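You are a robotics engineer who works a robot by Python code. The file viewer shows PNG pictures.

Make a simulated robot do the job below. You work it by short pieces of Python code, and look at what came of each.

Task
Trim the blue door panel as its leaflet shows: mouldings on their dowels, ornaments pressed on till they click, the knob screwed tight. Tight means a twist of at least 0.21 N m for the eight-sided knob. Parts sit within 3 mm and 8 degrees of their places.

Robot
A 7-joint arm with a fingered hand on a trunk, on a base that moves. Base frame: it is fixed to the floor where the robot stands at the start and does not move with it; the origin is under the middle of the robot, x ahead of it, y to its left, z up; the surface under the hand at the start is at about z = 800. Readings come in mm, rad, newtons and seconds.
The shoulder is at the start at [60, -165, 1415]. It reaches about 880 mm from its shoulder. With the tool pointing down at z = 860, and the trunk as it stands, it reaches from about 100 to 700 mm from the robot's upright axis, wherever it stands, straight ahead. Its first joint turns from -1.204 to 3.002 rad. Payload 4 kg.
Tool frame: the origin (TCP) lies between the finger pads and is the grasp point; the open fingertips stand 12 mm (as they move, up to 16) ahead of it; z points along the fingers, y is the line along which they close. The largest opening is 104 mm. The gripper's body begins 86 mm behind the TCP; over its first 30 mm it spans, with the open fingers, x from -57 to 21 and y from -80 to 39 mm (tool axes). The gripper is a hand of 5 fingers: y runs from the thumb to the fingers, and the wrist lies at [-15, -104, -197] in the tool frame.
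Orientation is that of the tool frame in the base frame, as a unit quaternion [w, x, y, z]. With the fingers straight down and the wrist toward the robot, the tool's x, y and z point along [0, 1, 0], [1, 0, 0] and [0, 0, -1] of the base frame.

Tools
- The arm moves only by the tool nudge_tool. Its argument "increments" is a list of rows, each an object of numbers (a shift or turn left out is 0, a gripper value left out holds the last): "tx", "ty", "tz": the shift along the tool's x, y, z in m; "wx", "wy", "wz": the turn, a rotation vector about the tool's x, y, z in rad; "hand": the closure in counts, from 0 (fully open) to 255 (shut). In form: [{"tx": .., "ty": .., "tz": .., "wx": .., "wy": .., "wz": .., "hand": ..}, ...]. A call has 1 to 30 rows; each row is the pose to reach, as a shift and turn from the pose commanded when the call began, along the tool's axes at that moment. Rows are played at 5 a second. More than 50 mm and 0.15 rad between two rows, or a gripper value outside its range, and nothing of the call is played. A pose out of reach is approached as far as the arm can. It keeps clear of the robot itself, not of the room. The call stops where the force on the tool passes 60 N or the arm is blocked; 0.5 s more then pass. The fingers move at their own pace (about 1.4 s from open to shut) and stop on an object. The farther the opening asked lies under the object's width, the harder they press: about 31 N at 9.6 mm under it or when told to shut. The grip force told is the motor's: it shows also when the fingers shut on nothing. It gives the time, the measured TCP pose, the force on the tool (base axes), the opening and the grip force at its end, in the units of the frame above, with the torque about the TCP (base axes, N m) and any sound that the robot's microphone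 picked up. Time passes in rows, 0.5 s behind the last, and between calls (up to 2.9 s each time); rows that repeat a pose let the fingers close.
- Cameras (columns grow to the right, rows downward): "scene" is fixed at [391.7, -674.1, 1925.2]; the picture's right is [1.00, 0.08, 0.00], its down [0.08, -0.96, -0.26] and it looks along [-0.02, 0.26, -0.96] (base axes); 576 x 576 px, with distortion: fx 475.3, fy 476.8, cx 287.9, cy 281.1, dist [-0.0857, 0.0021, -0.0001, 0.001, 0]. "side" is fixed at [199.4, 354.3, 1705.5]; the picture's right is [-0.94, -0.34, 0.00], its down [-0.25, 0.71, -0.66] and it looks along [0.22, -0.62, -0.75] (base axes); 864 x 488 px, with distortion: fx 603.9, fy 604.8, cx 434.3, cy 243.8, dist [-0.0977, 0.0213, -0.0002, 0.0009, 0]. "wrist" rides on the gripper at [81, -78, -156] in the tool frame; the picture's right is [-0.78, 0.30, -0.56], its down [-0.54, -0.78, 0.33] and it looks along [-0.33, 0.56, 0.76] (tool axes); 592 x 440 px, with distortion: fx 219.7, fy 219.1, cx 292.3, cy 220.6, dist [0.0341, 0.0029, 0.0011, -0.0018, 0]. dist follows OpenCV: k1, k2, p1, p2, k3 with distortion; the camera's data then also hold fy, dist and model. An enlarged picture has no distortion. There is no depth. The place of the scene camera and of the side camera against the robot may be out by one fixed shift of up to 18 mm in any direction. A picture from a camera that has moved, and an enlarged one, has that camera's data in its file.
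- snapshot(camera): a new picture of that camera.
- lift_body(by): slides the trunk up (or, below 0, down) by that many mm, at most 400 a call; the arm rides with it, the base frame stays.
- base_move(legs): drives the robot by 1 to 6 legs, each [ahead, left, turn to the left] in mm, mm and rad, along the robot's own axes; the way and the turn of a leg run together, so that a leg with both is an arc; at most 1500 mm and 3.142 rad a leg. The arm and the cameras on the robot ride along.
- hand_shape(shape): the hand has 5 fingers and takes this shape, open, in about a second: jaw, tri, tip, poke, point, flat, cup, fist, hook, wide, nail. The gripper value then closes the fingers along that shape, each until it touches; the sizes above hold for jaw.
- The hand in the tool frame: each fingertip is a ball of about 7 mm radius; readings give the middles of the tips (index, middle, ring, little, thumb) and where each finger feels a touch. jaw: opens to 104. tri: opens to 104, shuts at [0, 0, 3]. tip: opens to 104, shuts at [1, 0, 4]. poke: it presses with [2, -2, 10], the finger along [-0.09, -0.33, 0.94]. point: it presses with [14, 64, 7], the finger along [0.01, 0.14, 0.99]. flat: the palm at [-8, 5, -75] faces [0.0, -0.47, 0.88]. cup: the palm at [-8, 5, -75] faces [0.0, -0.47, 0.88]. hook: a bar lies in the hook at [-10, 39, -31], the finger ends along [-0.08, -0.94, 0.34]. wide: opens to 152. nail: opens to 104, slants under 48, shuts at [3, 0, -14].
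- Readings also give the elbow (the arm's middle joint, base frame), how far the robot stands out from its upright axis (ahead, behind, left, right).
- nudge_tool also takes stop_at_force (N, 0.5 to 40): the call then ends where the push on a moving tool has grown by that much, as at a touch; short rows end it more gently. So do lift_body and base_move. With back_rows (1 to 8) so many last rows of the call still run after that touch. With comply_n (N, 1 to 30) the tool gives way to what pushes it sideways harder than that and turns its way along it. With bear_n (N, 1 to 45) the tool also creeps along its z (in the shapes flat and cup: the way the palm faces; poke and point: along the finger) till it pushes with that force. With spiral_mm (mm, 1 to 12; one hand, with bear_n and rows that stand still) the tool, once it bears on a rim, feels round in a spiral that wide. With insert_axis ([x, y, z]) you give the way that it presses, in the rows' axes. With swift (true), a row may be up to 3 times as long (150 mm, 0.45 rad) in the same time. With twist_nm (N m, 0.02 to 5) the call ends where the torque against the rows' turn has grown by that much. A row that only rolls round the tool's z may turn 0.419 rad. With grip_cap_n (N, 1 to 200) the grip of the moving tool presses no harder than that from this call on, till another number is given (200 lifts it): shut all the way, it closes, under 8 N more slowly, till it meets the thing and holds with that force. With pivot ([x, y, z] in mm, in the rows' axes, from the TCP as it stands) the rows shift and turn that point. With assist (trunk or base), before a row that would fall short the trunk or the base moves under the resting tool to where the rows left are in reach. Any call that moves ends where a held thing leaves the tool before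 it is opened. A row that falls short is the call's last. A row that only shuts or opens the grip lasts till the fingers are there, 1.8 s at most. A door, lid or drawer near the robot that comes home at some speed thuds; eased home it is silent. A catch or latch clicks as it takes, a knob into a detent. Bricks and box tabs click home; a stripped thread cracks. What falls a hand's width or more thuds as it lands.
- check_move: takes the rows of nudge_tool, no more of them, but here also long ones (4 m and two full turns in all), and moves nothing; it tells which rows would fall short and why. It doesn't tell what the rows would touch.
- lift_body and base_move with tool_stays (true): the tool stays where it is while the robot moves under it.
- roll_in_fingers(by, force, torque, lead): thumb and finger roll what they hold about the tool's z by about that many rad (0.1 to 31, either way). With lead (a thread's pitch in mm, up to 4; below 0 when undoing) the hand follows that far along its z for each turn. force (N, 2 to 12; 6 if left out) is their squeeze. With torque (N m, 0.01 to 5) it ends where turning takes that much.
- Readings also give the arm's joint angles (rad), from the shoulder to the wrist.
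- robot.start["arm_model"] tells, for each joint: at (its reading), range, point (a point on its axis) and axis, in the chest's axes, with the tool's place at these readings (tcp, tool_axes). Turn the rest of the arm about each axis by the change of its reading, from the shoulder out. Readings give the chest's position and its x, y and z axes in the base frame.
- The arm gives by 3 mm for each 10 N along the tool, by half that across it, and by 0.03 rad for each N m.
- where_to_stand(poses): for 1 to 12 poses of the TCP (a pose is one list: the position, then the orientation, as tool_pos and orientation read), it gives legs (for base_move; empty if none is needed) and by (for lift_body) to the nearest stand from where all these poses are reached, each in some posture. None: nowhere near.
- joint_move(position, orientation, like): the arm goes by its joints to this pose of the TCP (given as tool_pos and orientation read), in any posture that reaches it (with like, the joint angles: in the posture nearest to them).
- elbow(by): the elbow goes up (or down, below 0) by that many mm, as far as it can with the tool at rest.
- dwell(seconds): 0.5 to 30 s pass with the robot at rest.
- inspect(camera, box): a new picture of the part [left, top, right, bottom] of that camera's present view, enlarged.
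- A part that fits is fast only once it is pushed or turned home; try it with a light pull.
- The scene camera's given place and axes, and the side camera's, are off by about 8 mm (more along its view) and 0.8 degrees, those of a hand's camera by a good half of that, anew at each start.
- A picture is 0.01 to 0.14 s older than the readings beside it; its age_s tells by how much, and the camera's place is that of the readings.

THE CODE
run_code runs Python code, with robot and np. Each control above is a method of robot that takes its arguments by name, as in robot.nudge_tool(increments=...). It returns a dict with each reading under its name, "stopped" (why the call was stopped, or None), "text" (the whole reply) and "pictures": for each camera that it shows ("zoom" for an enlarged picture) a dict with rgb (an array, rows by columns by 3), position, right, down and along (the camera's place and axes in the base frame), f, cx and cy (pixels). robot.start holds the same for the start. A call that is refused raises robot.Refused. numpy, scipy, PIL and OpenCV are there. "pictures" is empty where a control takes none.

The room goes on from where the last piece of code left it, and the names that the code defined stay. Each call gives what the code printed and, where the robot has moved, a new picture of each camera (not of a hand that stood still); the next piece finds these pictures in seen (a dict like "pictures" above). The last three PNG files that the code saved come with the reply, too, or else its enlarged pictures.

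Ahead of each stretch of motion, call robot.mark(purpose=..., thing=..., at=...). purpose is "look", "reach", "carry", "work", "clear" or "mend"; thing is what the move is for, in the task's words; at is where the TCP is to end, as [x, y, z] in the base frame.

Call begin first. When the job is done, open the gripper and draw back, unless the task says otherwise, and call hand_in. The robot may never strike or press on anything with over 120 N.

Request:
begin()

```text
The code runs in /workdir/runs/start0.
clock: 0.0
tool_pos: [287.9, -485.5, 1064.7]
orientation: [-0.001, 0.707, 0.707, 0.001]
wrist_force: [-0.7, -0.2, 0.8]
torque: [-0.02, 0.03, -0.02]
width: 103.7
gripper_force: 0.0
shape: jaw
fingertips: [[6.5, 57.3, 3.4], [-10.3, 59.0, 4.1], [-27.7, 59.3, 0.1], [-42.9, 57.0, -18.4], [-0.2, -58.4, 1.9]]
joint angles: [-0.511, 0.482, 0.962, 2.03, 1.056, -1.395, -0.471]
elbow: [-73.0, -335.7, 1151.0]
trunk travel left (down, up): [-910.0, 0.0]
robot x, y, heading: [-0.1, -1.7, -0.0]
stands out: [363.0, 240.0, 240.0, 549.0]
chest position: [-0.3, -3.9, 1415.4]
chest axes: [[1.0, 0.0, 0.0], [0.0, 1.0, 0.0036], [0.0, -0.0036, 1.0]]
at 0 s; pictures: scene, wrist, side
```

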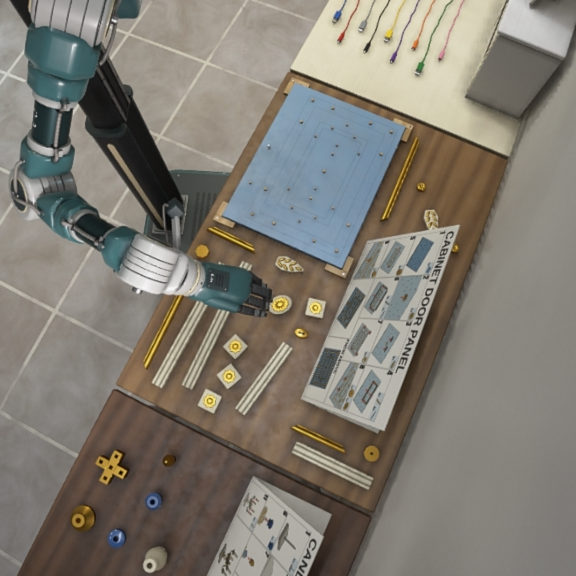

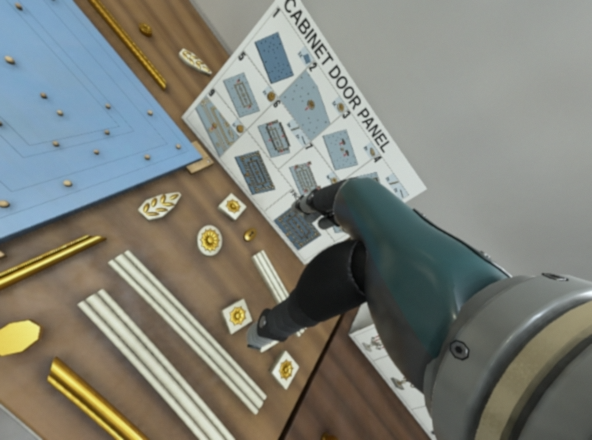

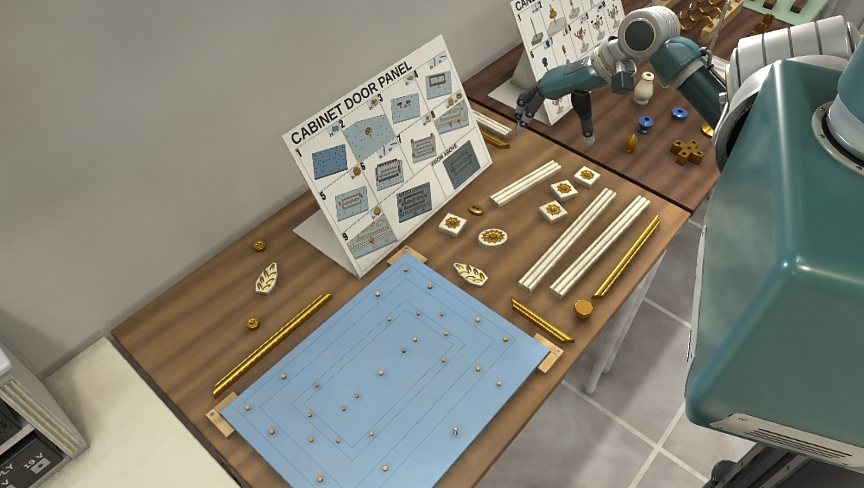

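```python
from PIL import Image
import json
print(robot.start.keys())
print(robot.start['text'])
print(robot.start['arm_model'])
for k,v in robot.start['pictures'].items():
    print(k,{a:(b if a!='rgb' else b.shape) for a,b in v.items()})
r=robot.inspect(camera='side',box=[275,25,505,285])
print(r['text'])
print({a:(b if a!='rgb' else b.shape) for a,b in r['pictures']['zoom'].items()})
r=robot.inspect(camera='scene',box=[290,215,470,440])
r=robot.inspect(camera='wrist',box=[175,0,435,270])
```

```text
dict_keys(['stopped', 'text', 'clock', 'tool_pos', 'orientation', 'wrist_force', 'torque', 'width', 'gripper_force', 'shape', 'fingertips', 'joint angles', 'elbow', 'trunk travel left (down, up)', 'robot x, y, heading', 'stands out', 'chest position', 'chest axes', 'pictures', 'arm_model'])
clock: 0.0
tool_pos: [287.9, -485.5, 1064.7]
orientation: [-0.001, 0.707, 0.707, 0.001]
wrist_force: [-0.7, -0.2, 0.8]
torque: [-0.02, 0.03, -0.02]
width: 103.7
gripper_force: 0.0
shape: jaw
fingertips: [[6.5, 57.3, 3.4], [-10.3, 59.0, 4.1], [-27.7, 59.3, 0.1], [-42.9, 57.0, -18.4], [-0.2, -58.4, 1.9]]
joint angles: [-0.511, 0.482, 0.962, 2.03, 1.056, -1.395, -0.471]
elbow: [-73.0, -335.7, 1151.0]
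trunk travel left (down, up): [-910.0, 0.0]
robot x, y, heading: [-0.1, -1.7, -0.0]
stands out: [363.0, 240.0, 240.0, 549.0]
chest position: [-0.3, -3.9, 1415.4]
chest axes: [[1.0, 0.0, 0.0], [0.0, 1.0, 0.0036], [0.0, -0.0036, 1.0]]
{'at': [-0.51121, 0.48223, 0.96133, 2.02999, 1.0554, -1.39399, -0.47089], 'range': [[-1.15192, 2.96706], [-0.40143, 2.56563], [-2.56563, 2.56563], [0.03491, 2.51327], [-2.86234, 2.86234], [-2.00713, 2.00713], [-3.00197, 3.00197]], 'point': [[60.0, -89.9, 0.2], [60.0, -159.9, 0.5], [15.8, -207.5, -78.2], [-73.7, -333.1, -260.6], [7.2, -393.4, -234.0], [182.7, -490.0, -149.0], [215.8, -490.3, -192.9]], 'axis': [[0.0, -1.0, 0.0036], [-0.8722, 0.0018, 0.4891], [-0.4334, -0.4665, -0.7711], [-0.5854, -0.5048, 0.6344], [0.8063, -0.4443, 0.3905], [-0.3623, -0.8928, -0.2677], [0.6021, -0.0049, -0.7984]], 'slides': [False, False, False, False, False, False, False], 'tcp': [287.2, -476.2, -346.3], 'tool_axes': [[0.0, 1.0, -0.0061], [1.0, 0.0, 0.0003], [0.0003, -0.0061, -1.0]]}
scene {'position': array([ 391.7, -674.1, 1925.2]), 'right': array([0.9967, 0.0806, 0.    ]), 'down': array([ 0.0777, -0.9617, -0.263 ]), 'along': array([-0.0212,  0.2621, -0.9648]), 'f': 475.3, 'cx': 287.9, 'cy': 281.1, 'fy': 476.8, 'dist': array([-0.0857,  0.0021, -0.0001,  0.001 ,  0.    ]), 'model': 'radial', 'age_s': 0.102, 'rgb': (576, 576, 3)}
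wrist {'position': array([ 210.7, -401.6, 1222.8]), 'right': array([ 0.297 , -0.7761,  0.5563]), 'down': array([-0.7759, -0.5358, -0.3331]), 'along': array([ 0.5566, -0.3327, -0.7612]), 'f': 219.7, 'cx': 292.3, 'cy': 220.6, 'fy': 219.1, 'dist': array([ 0.0341,  0.0029,  0.0011, -0.0018,  0.    ]), 'model': 'radial', 'age_s': 0.099, 'rgb': (440, 592, 3)}
side {'position': array([ 199.4,  354.3, 1705.5]), 'right': array([-0.9415, -0.3369,  0.    ]), 'down': array([-0.2526,  0.706 , -0.6616]), 'along': array([ 0.2229, -0.6229, -0.7499]), 'f': 603.9, 'cx': 434.3, 'cy': 243.8, 'fy': 604.8, 'dist': array([-0.0977,  0.0213, -0.0002,  0.0009,  0.    ]), 'model': 'radial', 'age_s': 0.11, 'rgb': (488, 864, 3)}
1.84 times; it has an f, cx and cy of its own
{'position': array([ 199.4,  354.3, 1705.5]), 'right': array([-0.9415, -0.3369,  0.    ]), 'down': array([-0.2526,  0.706 , -0.6616]), 'along': array([ 0.2229, -0.6229, -0.7499]), 'f': 1111.1, 'cx': 515.7, 'cy': 410.0, 'age_s': 0.11, 'rgb': (486, 864, 3)}
at 0 s; pictures: 002_zoom.png, 003_zoom.png, 004_zoom.png
```

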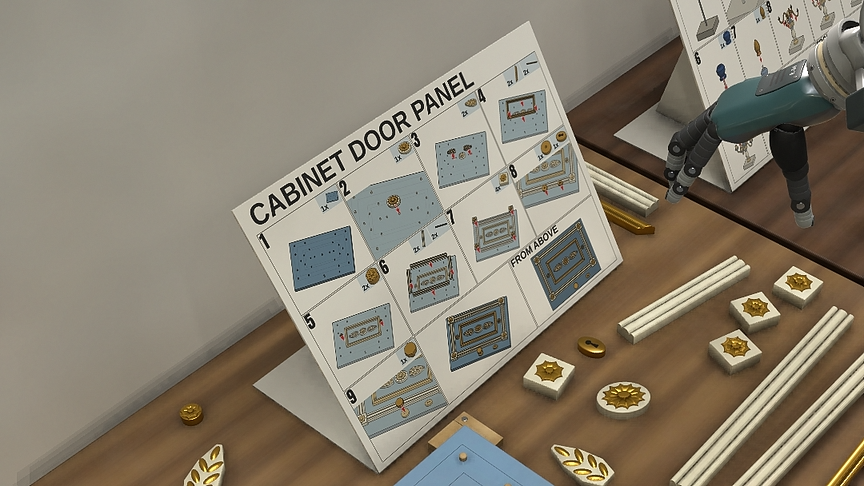

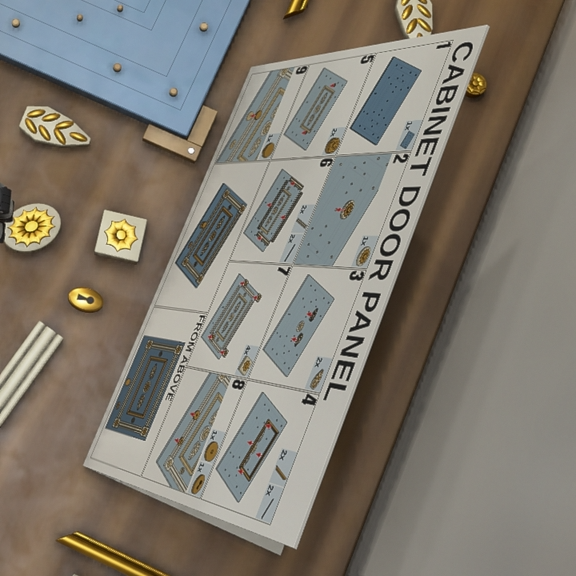

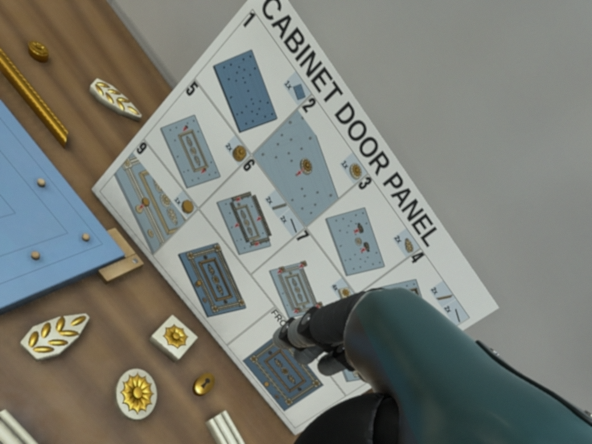

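```python
import cv2, numpy as np
def cam_ray(c,u,v):
    K=np.array([[c['f'],0,c['cx']],[0,c.get('fy',c['f']),c['cy']],[0,0,1.]])
    d=np.array(c.get('dist',np.zeros(5)),float)
    p=cv2.undistortPoints(np.array([[[u,v]]],float),K,d)[0,0]
    r=p[0]*np.array(c['right'])+p[1]*np.array(c['down'])+np.array(c['along'])
    return np.array(c['position'],float), r/np.linalg.norm(r)
def on_z(c,u,v,z):
    o,r=cam_ray(c,u,v); return o+r*(z-o[2])/r[2]
def proj(c,P):
    P=np.atleast_2d(np.array(P,float))-np.array(c['position'])
    X=np.stack([P@np.array(c['right']),P@np.array(c['down']),P@np.array(c['along'])],1)
    x=X[:,0]/X[:,2];y=X[:,1]/X[:,2]
    d=np.array(c.get('dist',np.zeros(5)),float)
    r2=x*x+y*y; k=1+d[0]*r2+d[1]*r2**2+d[4]*r2**3
    xd=x*k+2*d[2]*x*y+d[3]*(r2+2*x*x); yd=y*k+d[2]*(r2+2*y*y)+2*d[3]*x*y
    return np.stack([c['f']*xd+c['cx'],c.get('fy',c['f'])*yd+c['cy']],1)
def tri(obs):
    A=np.zeros((3,3));b=np.zeros(3);R=[]
    for c,u,v in obs:
        o,r=cam_ray(c,u,v);M=np.eye(3)-np.outer(r,r);A+=M;b+=M@o;R.append((o,M))
    P=np.linalg.solve(A,b)
    return P,[np.linalg.norm(M@(P-o)) for o,M in R]
S0=robot.start['pictures']
def save(a,name): Image.fromarray(a).save(name)
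def zoom(cam,box): return robot.inspect(camera=cam,box=[int(b) for b in box])['pictures']['zoom']
for i,b in enumerate([[290,110,434,191],[370,50,514,131],[320,175,464,256]]):
    z=zoom('side',b); print(z['f'],z['rgb'].shape)
    save(cv2.resize(z['rgb'],None,fx=1.6,fy=1.6,interpolation=cv2.INTER_CUBIC),f'a{i}.png')
```

```text
3571.2 (486, 864, 3)
3548.7 (486, 864, 3)
3607.5 (486, 864, 3)
at 0 s; pictures: a0.png, a1.png, a2.png
```

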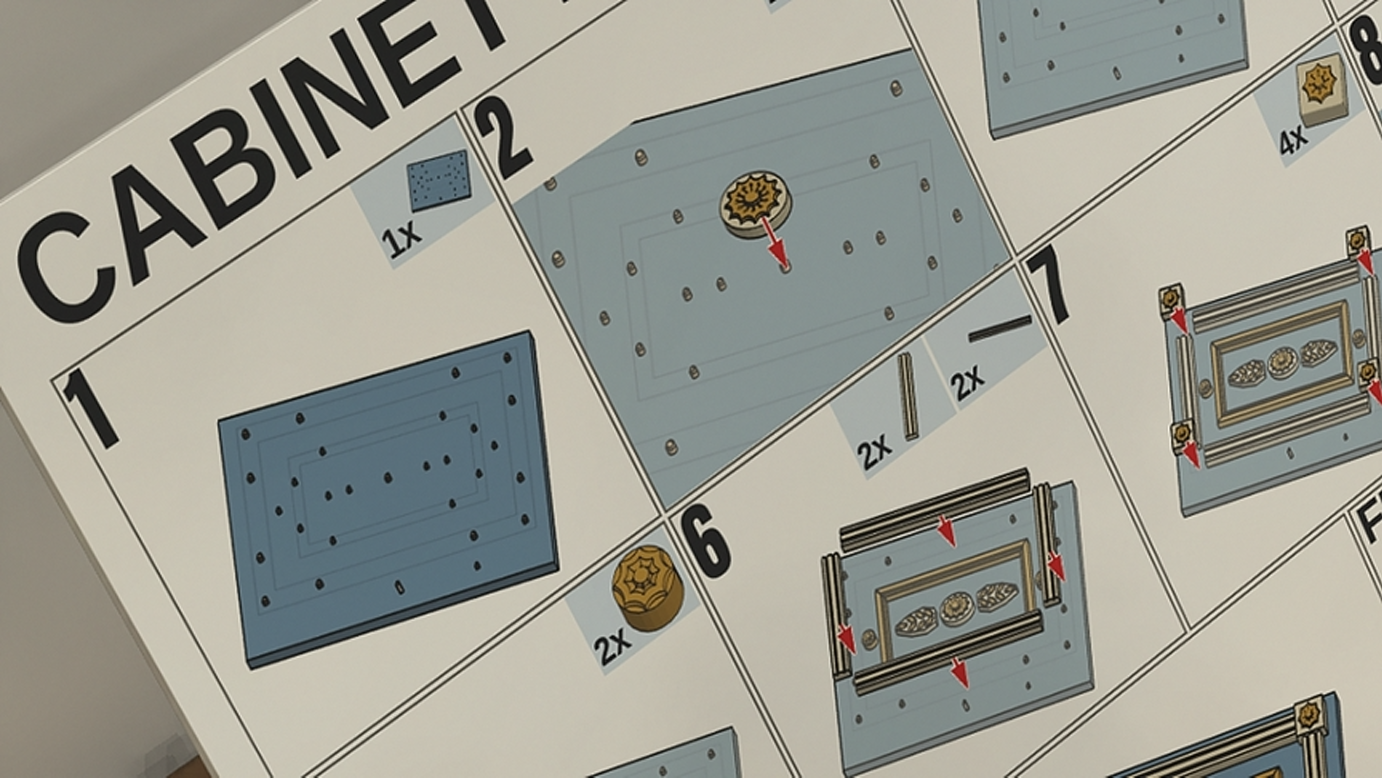

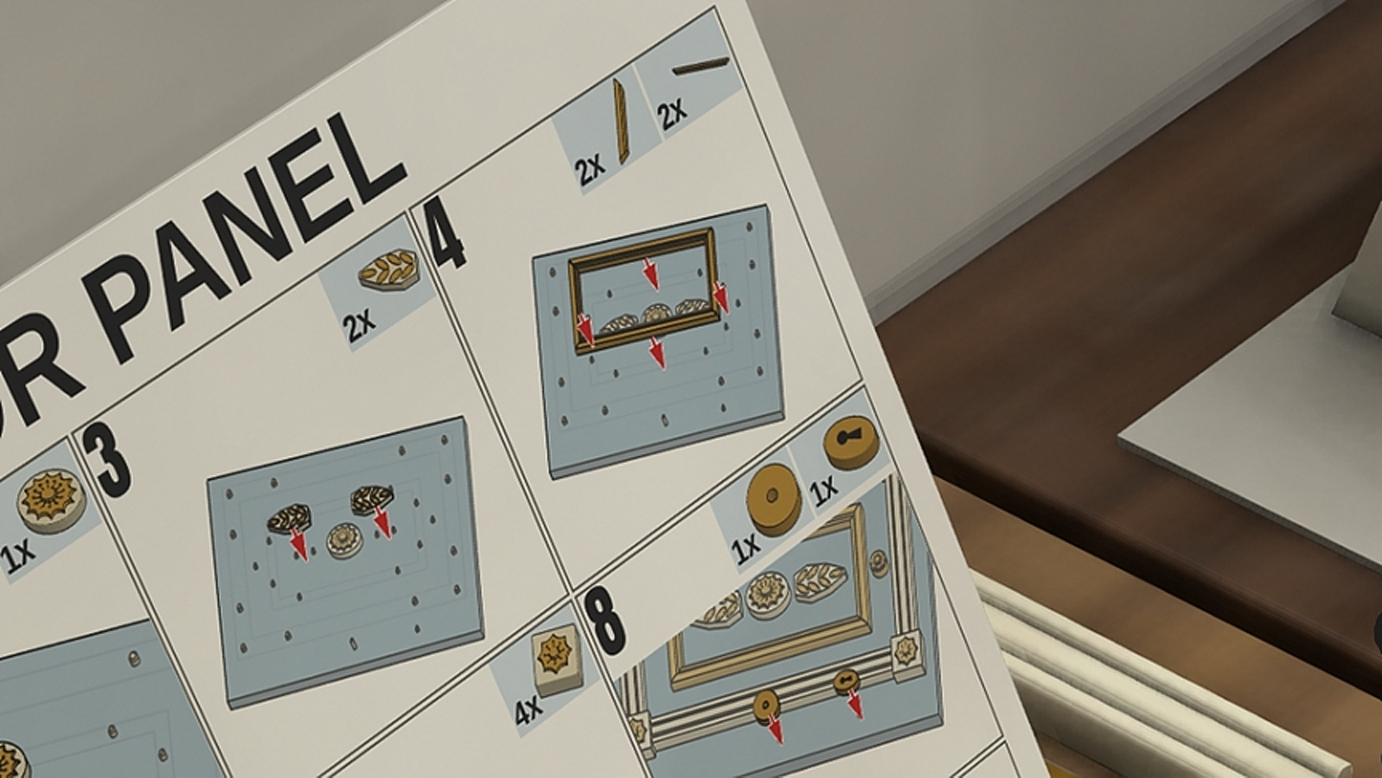

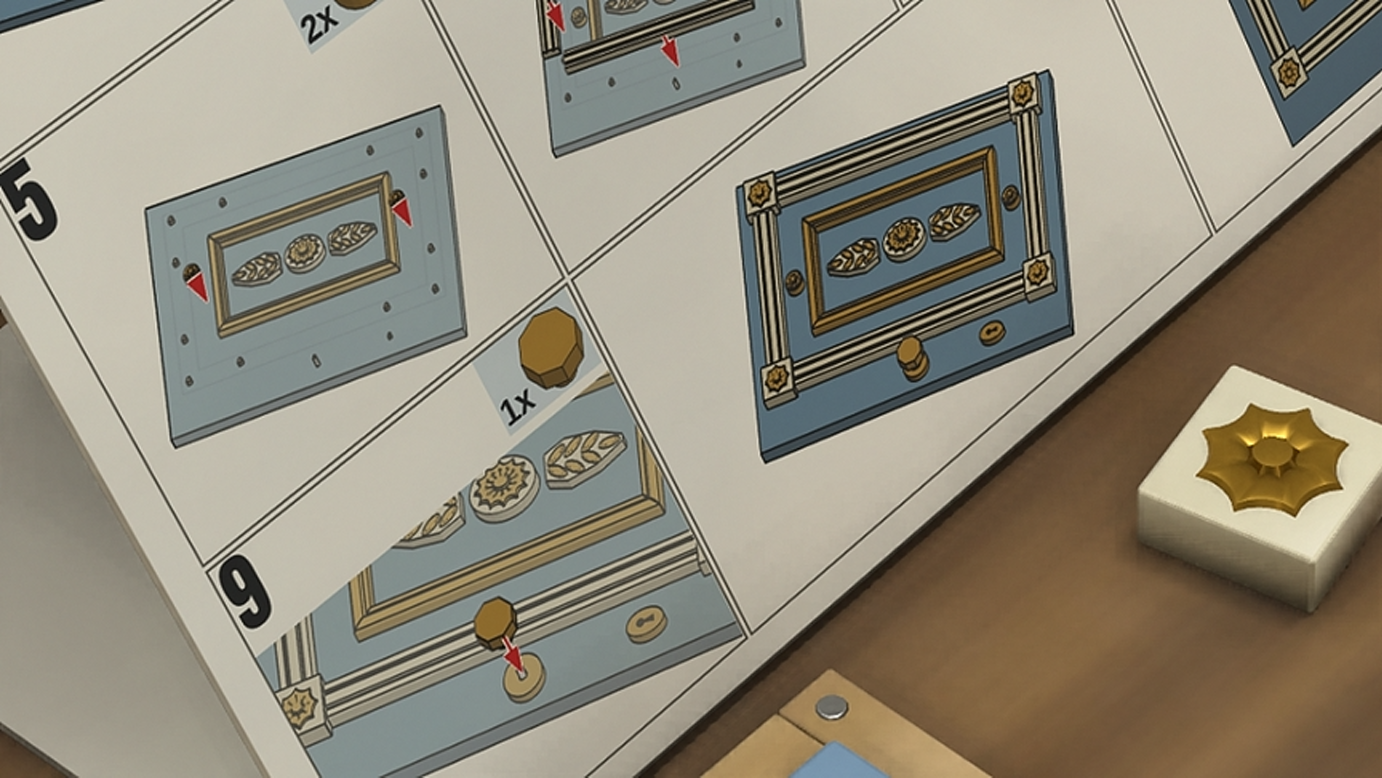

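```python
def mosaic(cam,box):
    W,H={'side':(144,81),'scene':(96,96),'wrist':(98,73)}[cam]
    full={'side':(864,488),'scene':(576,576),'wrist':(592,440)}[cam]
    out=[]
    xs=np.linspace(box[0],max(box[0],box[2]-W),max(1,int(np.ceil((box[2]-box[0]-W)/(W*0.85)))+1))
    ys=np.linspace(box[1],max(box[1],box[3]-H),max(1,int(np.ceil((box[3]-box[1]-H)/(H*0.85)))+1))
    for y in ys:
        for x in xs:
            out.append(zoom(cam,[x,y,x+W,y+H]))
    return out
def warp(tiles,O,ex,ey,w,h):
    # pixel (u,v) -> O+u*ex+v*ey
    uu,vv=np.meshgrid(np.arange(w),np.arange(h))
    P=np.array(O)+uu.reshape(-1,1)*np.array(ex)+vv.reshape(-1,1)*np.array(ey)
    out=np.zeros((h,w,3),np.uint8);best=np.full((h,w),-1.)
    for t in tiles:
        p=proj(t,P).astype(np.float32);mx=p[:,0].reshape(h,w);my=p[:,1].reshape(h,w)
        Ht,Wt=t['rgb'].shape[:2]
        d=np.minimum(np.minimum(mx,Wt-1-mx),np.minimum(my,Ht-1-my))
        m=(d>best)&(d>=0)
        if m.any():
            im=cv2.remap(t['rgb'],mx,my,cv2.INTER_CUBIC);out[m]=im[m];best[m]=d[m]
    return out
import time
t=time.time()
MS0=mosaic('scene',[110,60,520,520]); print(len(MS0),time.time()-t)
MD0=mosaic('side',[100,20,720,488]); print(len(MD0),time.time()-t)
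# leaflet corners
cs=S0['scene'];cd=S0['side']
TL,e=tri([(cs,459.5,225),(cd,281,135)]);print(TL,e)
TR,e=tri([(cs,384,430),(cd,442,34.5)]);print(TR,e)
BR,e=tri([(cs,301.5,398),(cd,492.5,162.5)]);print(BR,e)
BL,e=tri([(cs,368,241),(cd,359,277)]);print(BL,e)
w,h=1700,1200
save(warp(MD0,TL,(TR-TL)/w,(BL-TL)/h,w,h),'leaf_side.png')
save(warp(MS0,TL,(TR-TL)/w,(BL-TL)/h,w,h),'leaf_scene.png')
```

```text
30 22.923652410507202
35 55.70439338684082
[ 699.06092978 -304.29931813 1080.65527503] [np.float64(5.485840145144626), np.float64(5.485840145144402)]
[ 558.18029246 -694.40364537 1083.84631403] [np.float64(0.18023397141950667), np.float64(0.18023397141927872)]
[ 420.21417458 -644.84338     825.94618523] [np.float64(0.16129735619857882), np.float64(0.16129735619862526)]
[ 561.17142676 -254.94364213  822.14853451] [np.float64(5.007532980947451), np.float64(5.007532980947586)]
at 0 s; pictures: leaf_side.png, leaf_scene.png
```

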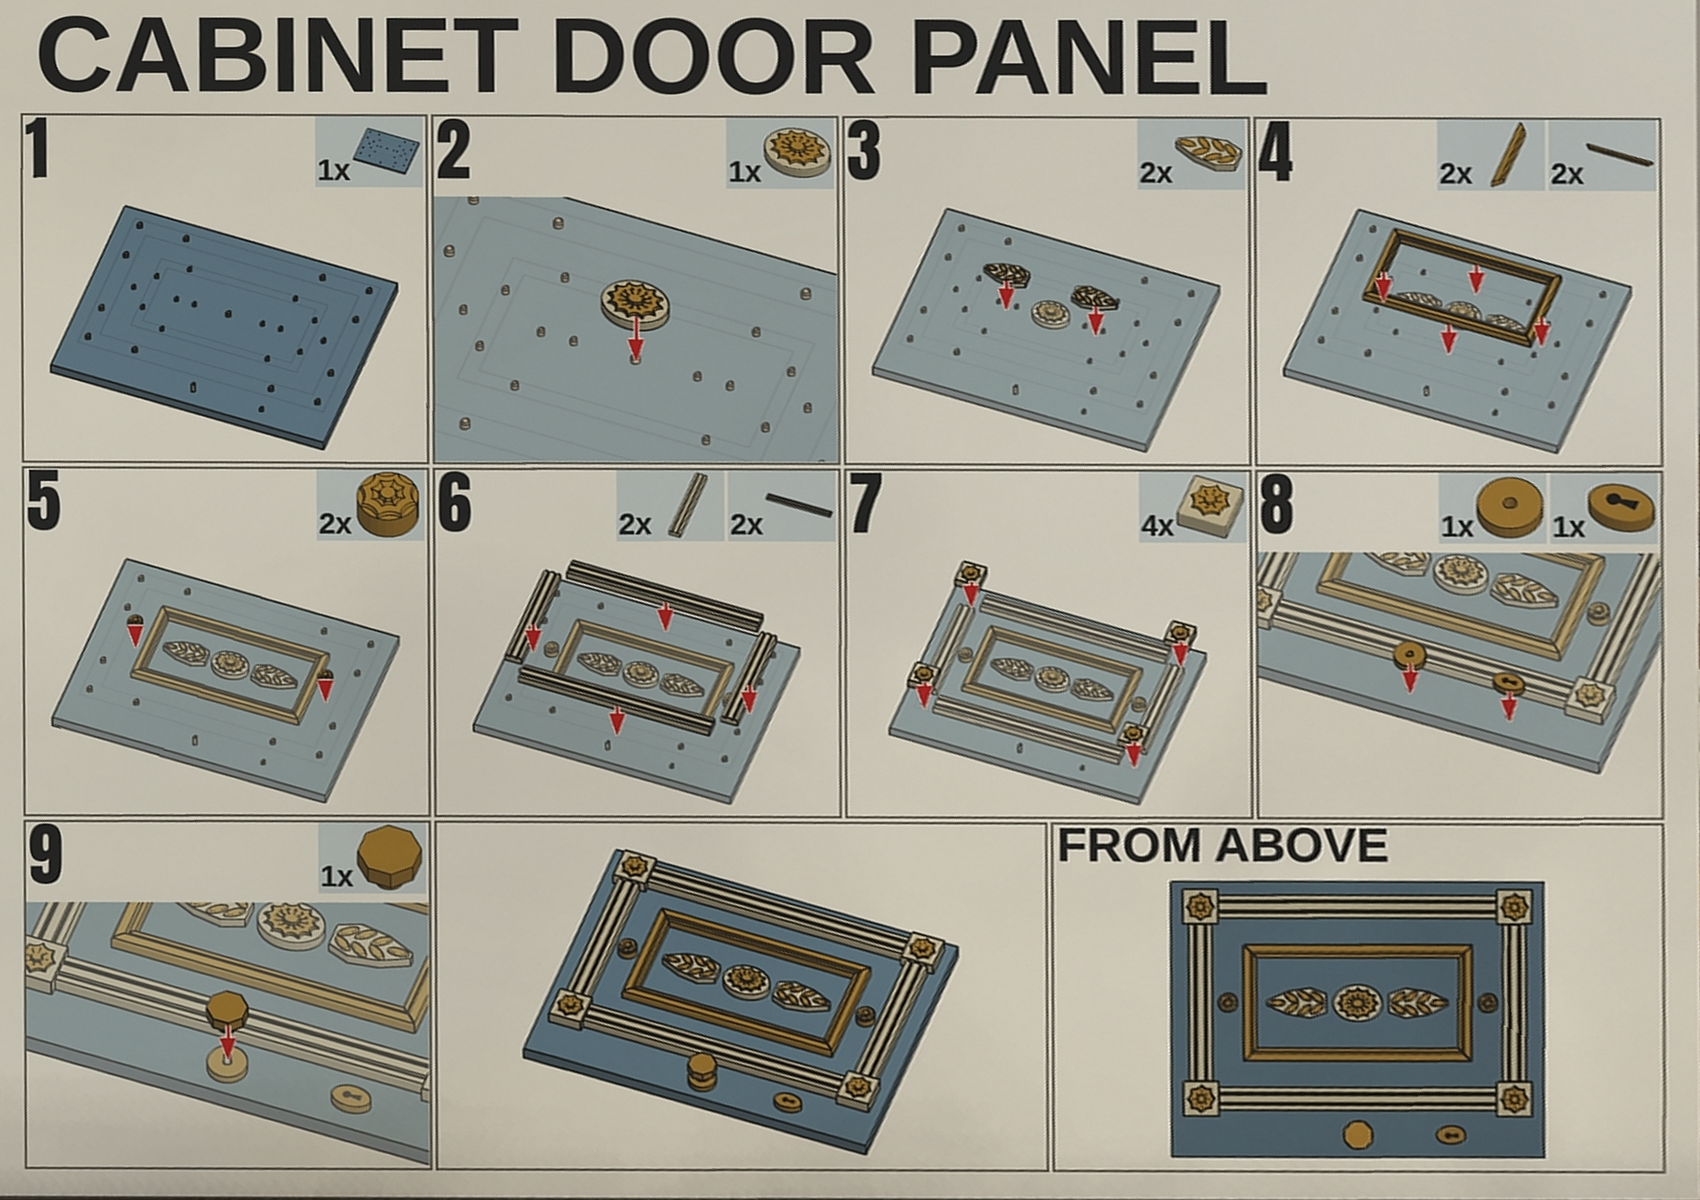

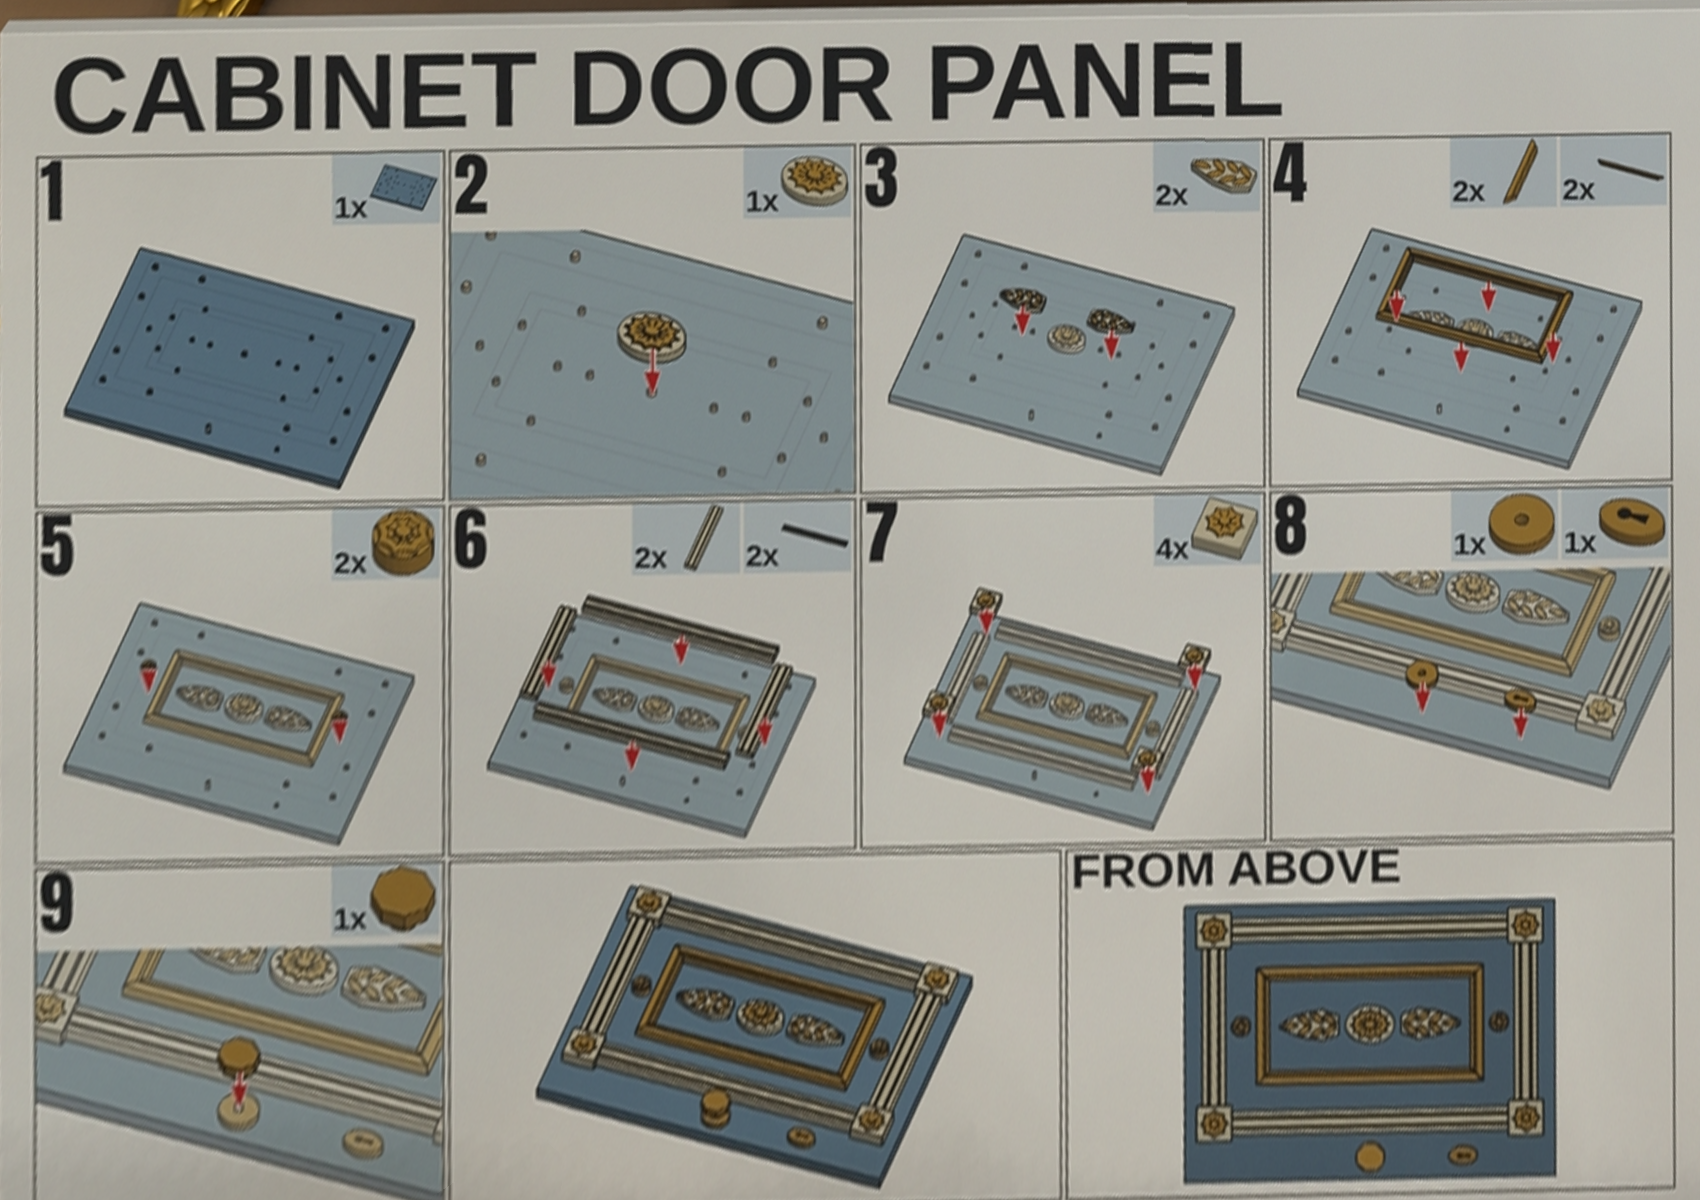

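```python
def ortho(tiles,x0,x1,y0,y1,z,s=1.5,grid=50):
    # picture: right = -y, up = +x
    w=int((y1-y0)*s);h=int((x1-x0)*s)
    im=warp(tiles,[x1,y1,z],[0,-1/s,0],[-1/s,0,0],w,h).copy()
    if grid:
        for x in range(int(np.ceil(x0/grid))*grid,int(x1)+1,grid):
            v=int((x1-x)*s);cv2.line(im,(0,v),(12,v),(255,0,0),1);cv2.putText(im,str(x),(14,v+4),0,0.4,(255,255,0),1)
        for y in range(int(np.ceil(y0/grid))*grid,int(y1)+1,grid):
            u=int((y1-y)*s);cv2.line(im,(u,0),(u,12),(255,0,0),1);cv2.putText(im,str(y),(u-14,24),0,0.4,(255,255,0),1)
    return im
save(ortho(MS0,-50,950,-950,250,815,1.3),'o_scene.png')
save(ortho(MD0,-50,950,-950,250,815,1.3),'o_side.png')
```

```text
at 0 s; pictures: o_scene.png, o_side.png
```

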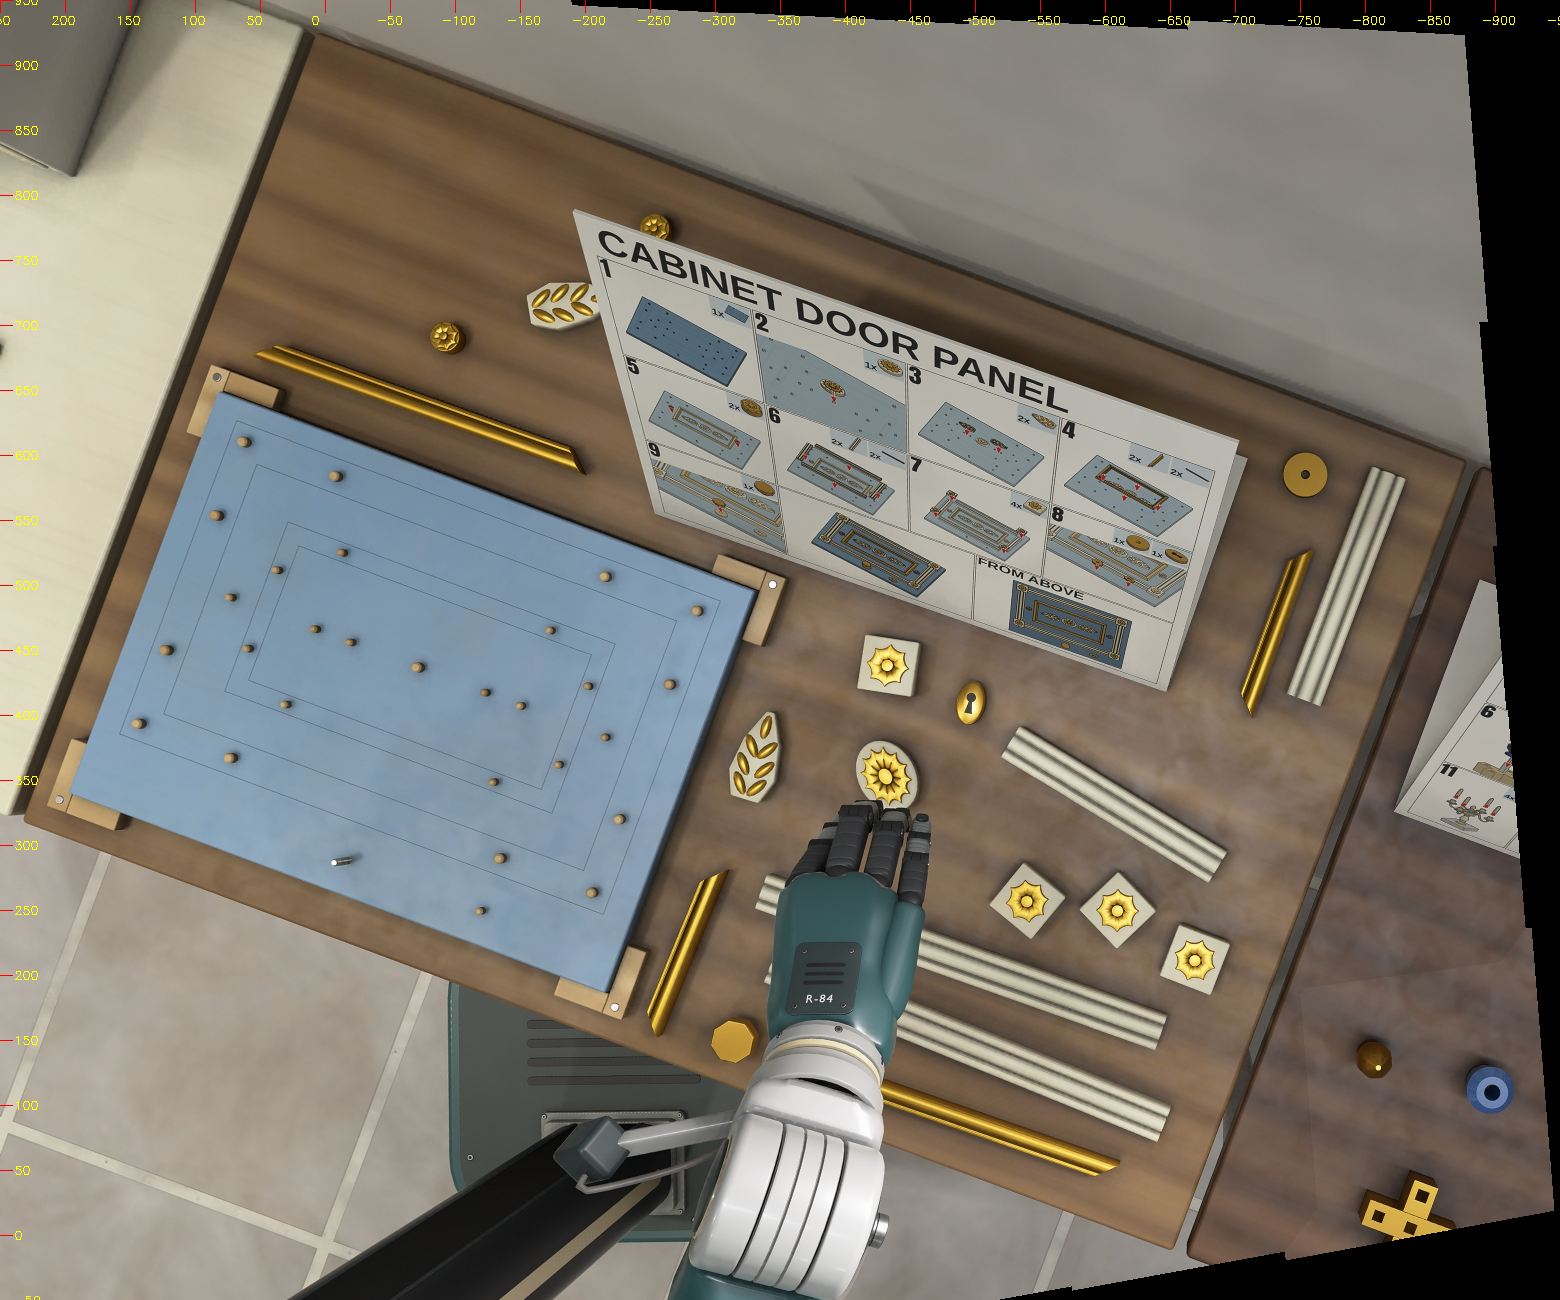

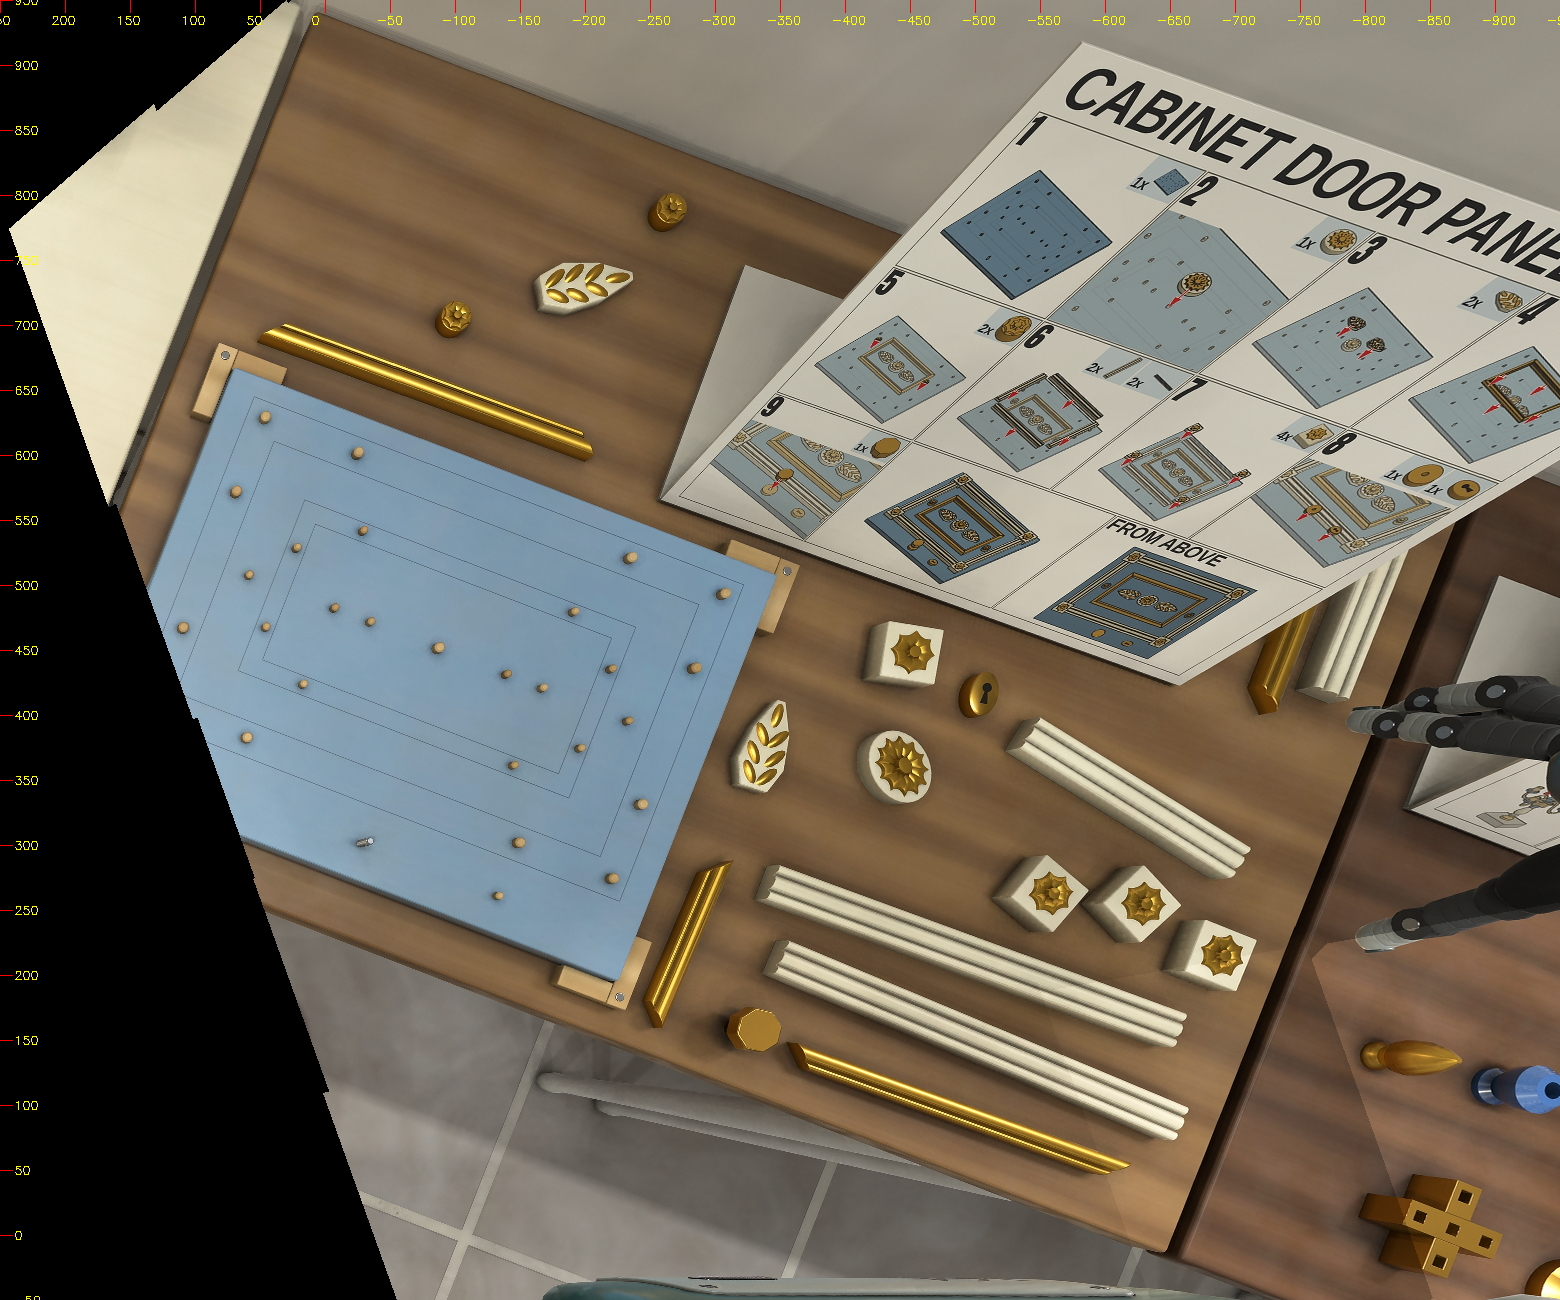

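```python
from scipy.spatial.transform import Rotation as Rot
from scipy.optimize import least_squares
MW0=mosaic('wrist',[0,0,440,440]); print(len(MW0))
def o2w(u,v,z=815): return np.array([950-v/1.3,250-u/1.3,z])
# dowel tops: (scene ortho px),(side ortho px)
D=[((243,441),(265,416)),((335,476),(358,452)),((604,576),(632,557)),((696,610),(725,593)),((216,515),(236,491)),((166,650),(183,627)),
((669,684),(695,667)),((618,819),(642,803)),((591,892),(613,878)),((499,858),(520,842)),((229,757),(247,737)),((342,552),(363,530)),((549,630),(574,611)),
((276,569),(297,547)),((247,648),(266,627)),((230,597),(249,574)),((587,686),(613,668)),((558,764),(581,747)),((605,737),(629,720)),((284,704),(303,684)),((492,782),(514,764)),
((314,628),(335,607)),((350,641),(371,621)),((417,667),(439,647)),((484,692),(507,674)),((519,705),(544,687)),((480,910),(499,895))]
ims=[]
for a,b in D[:27]:
    row=[]
    for T,p in((MS0,a),(MD0,b)):
        P=o2w(*p); row.append(warp(T,P+[10,10,0],[0,-1/6,0],[-1/6,0,0],120,120))
    ims.append(np.vstack(row))
save(np.vstack([np.hstack(ims[i*9:i*9+9]) for i in range(3)]),'dow.png')
save(ortho(MW0,-50,950,-950,250,815,1.0),'o_wrist.png')
```

```text
42
at 0 s; pictures: dow.png, o_wrist.png
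```

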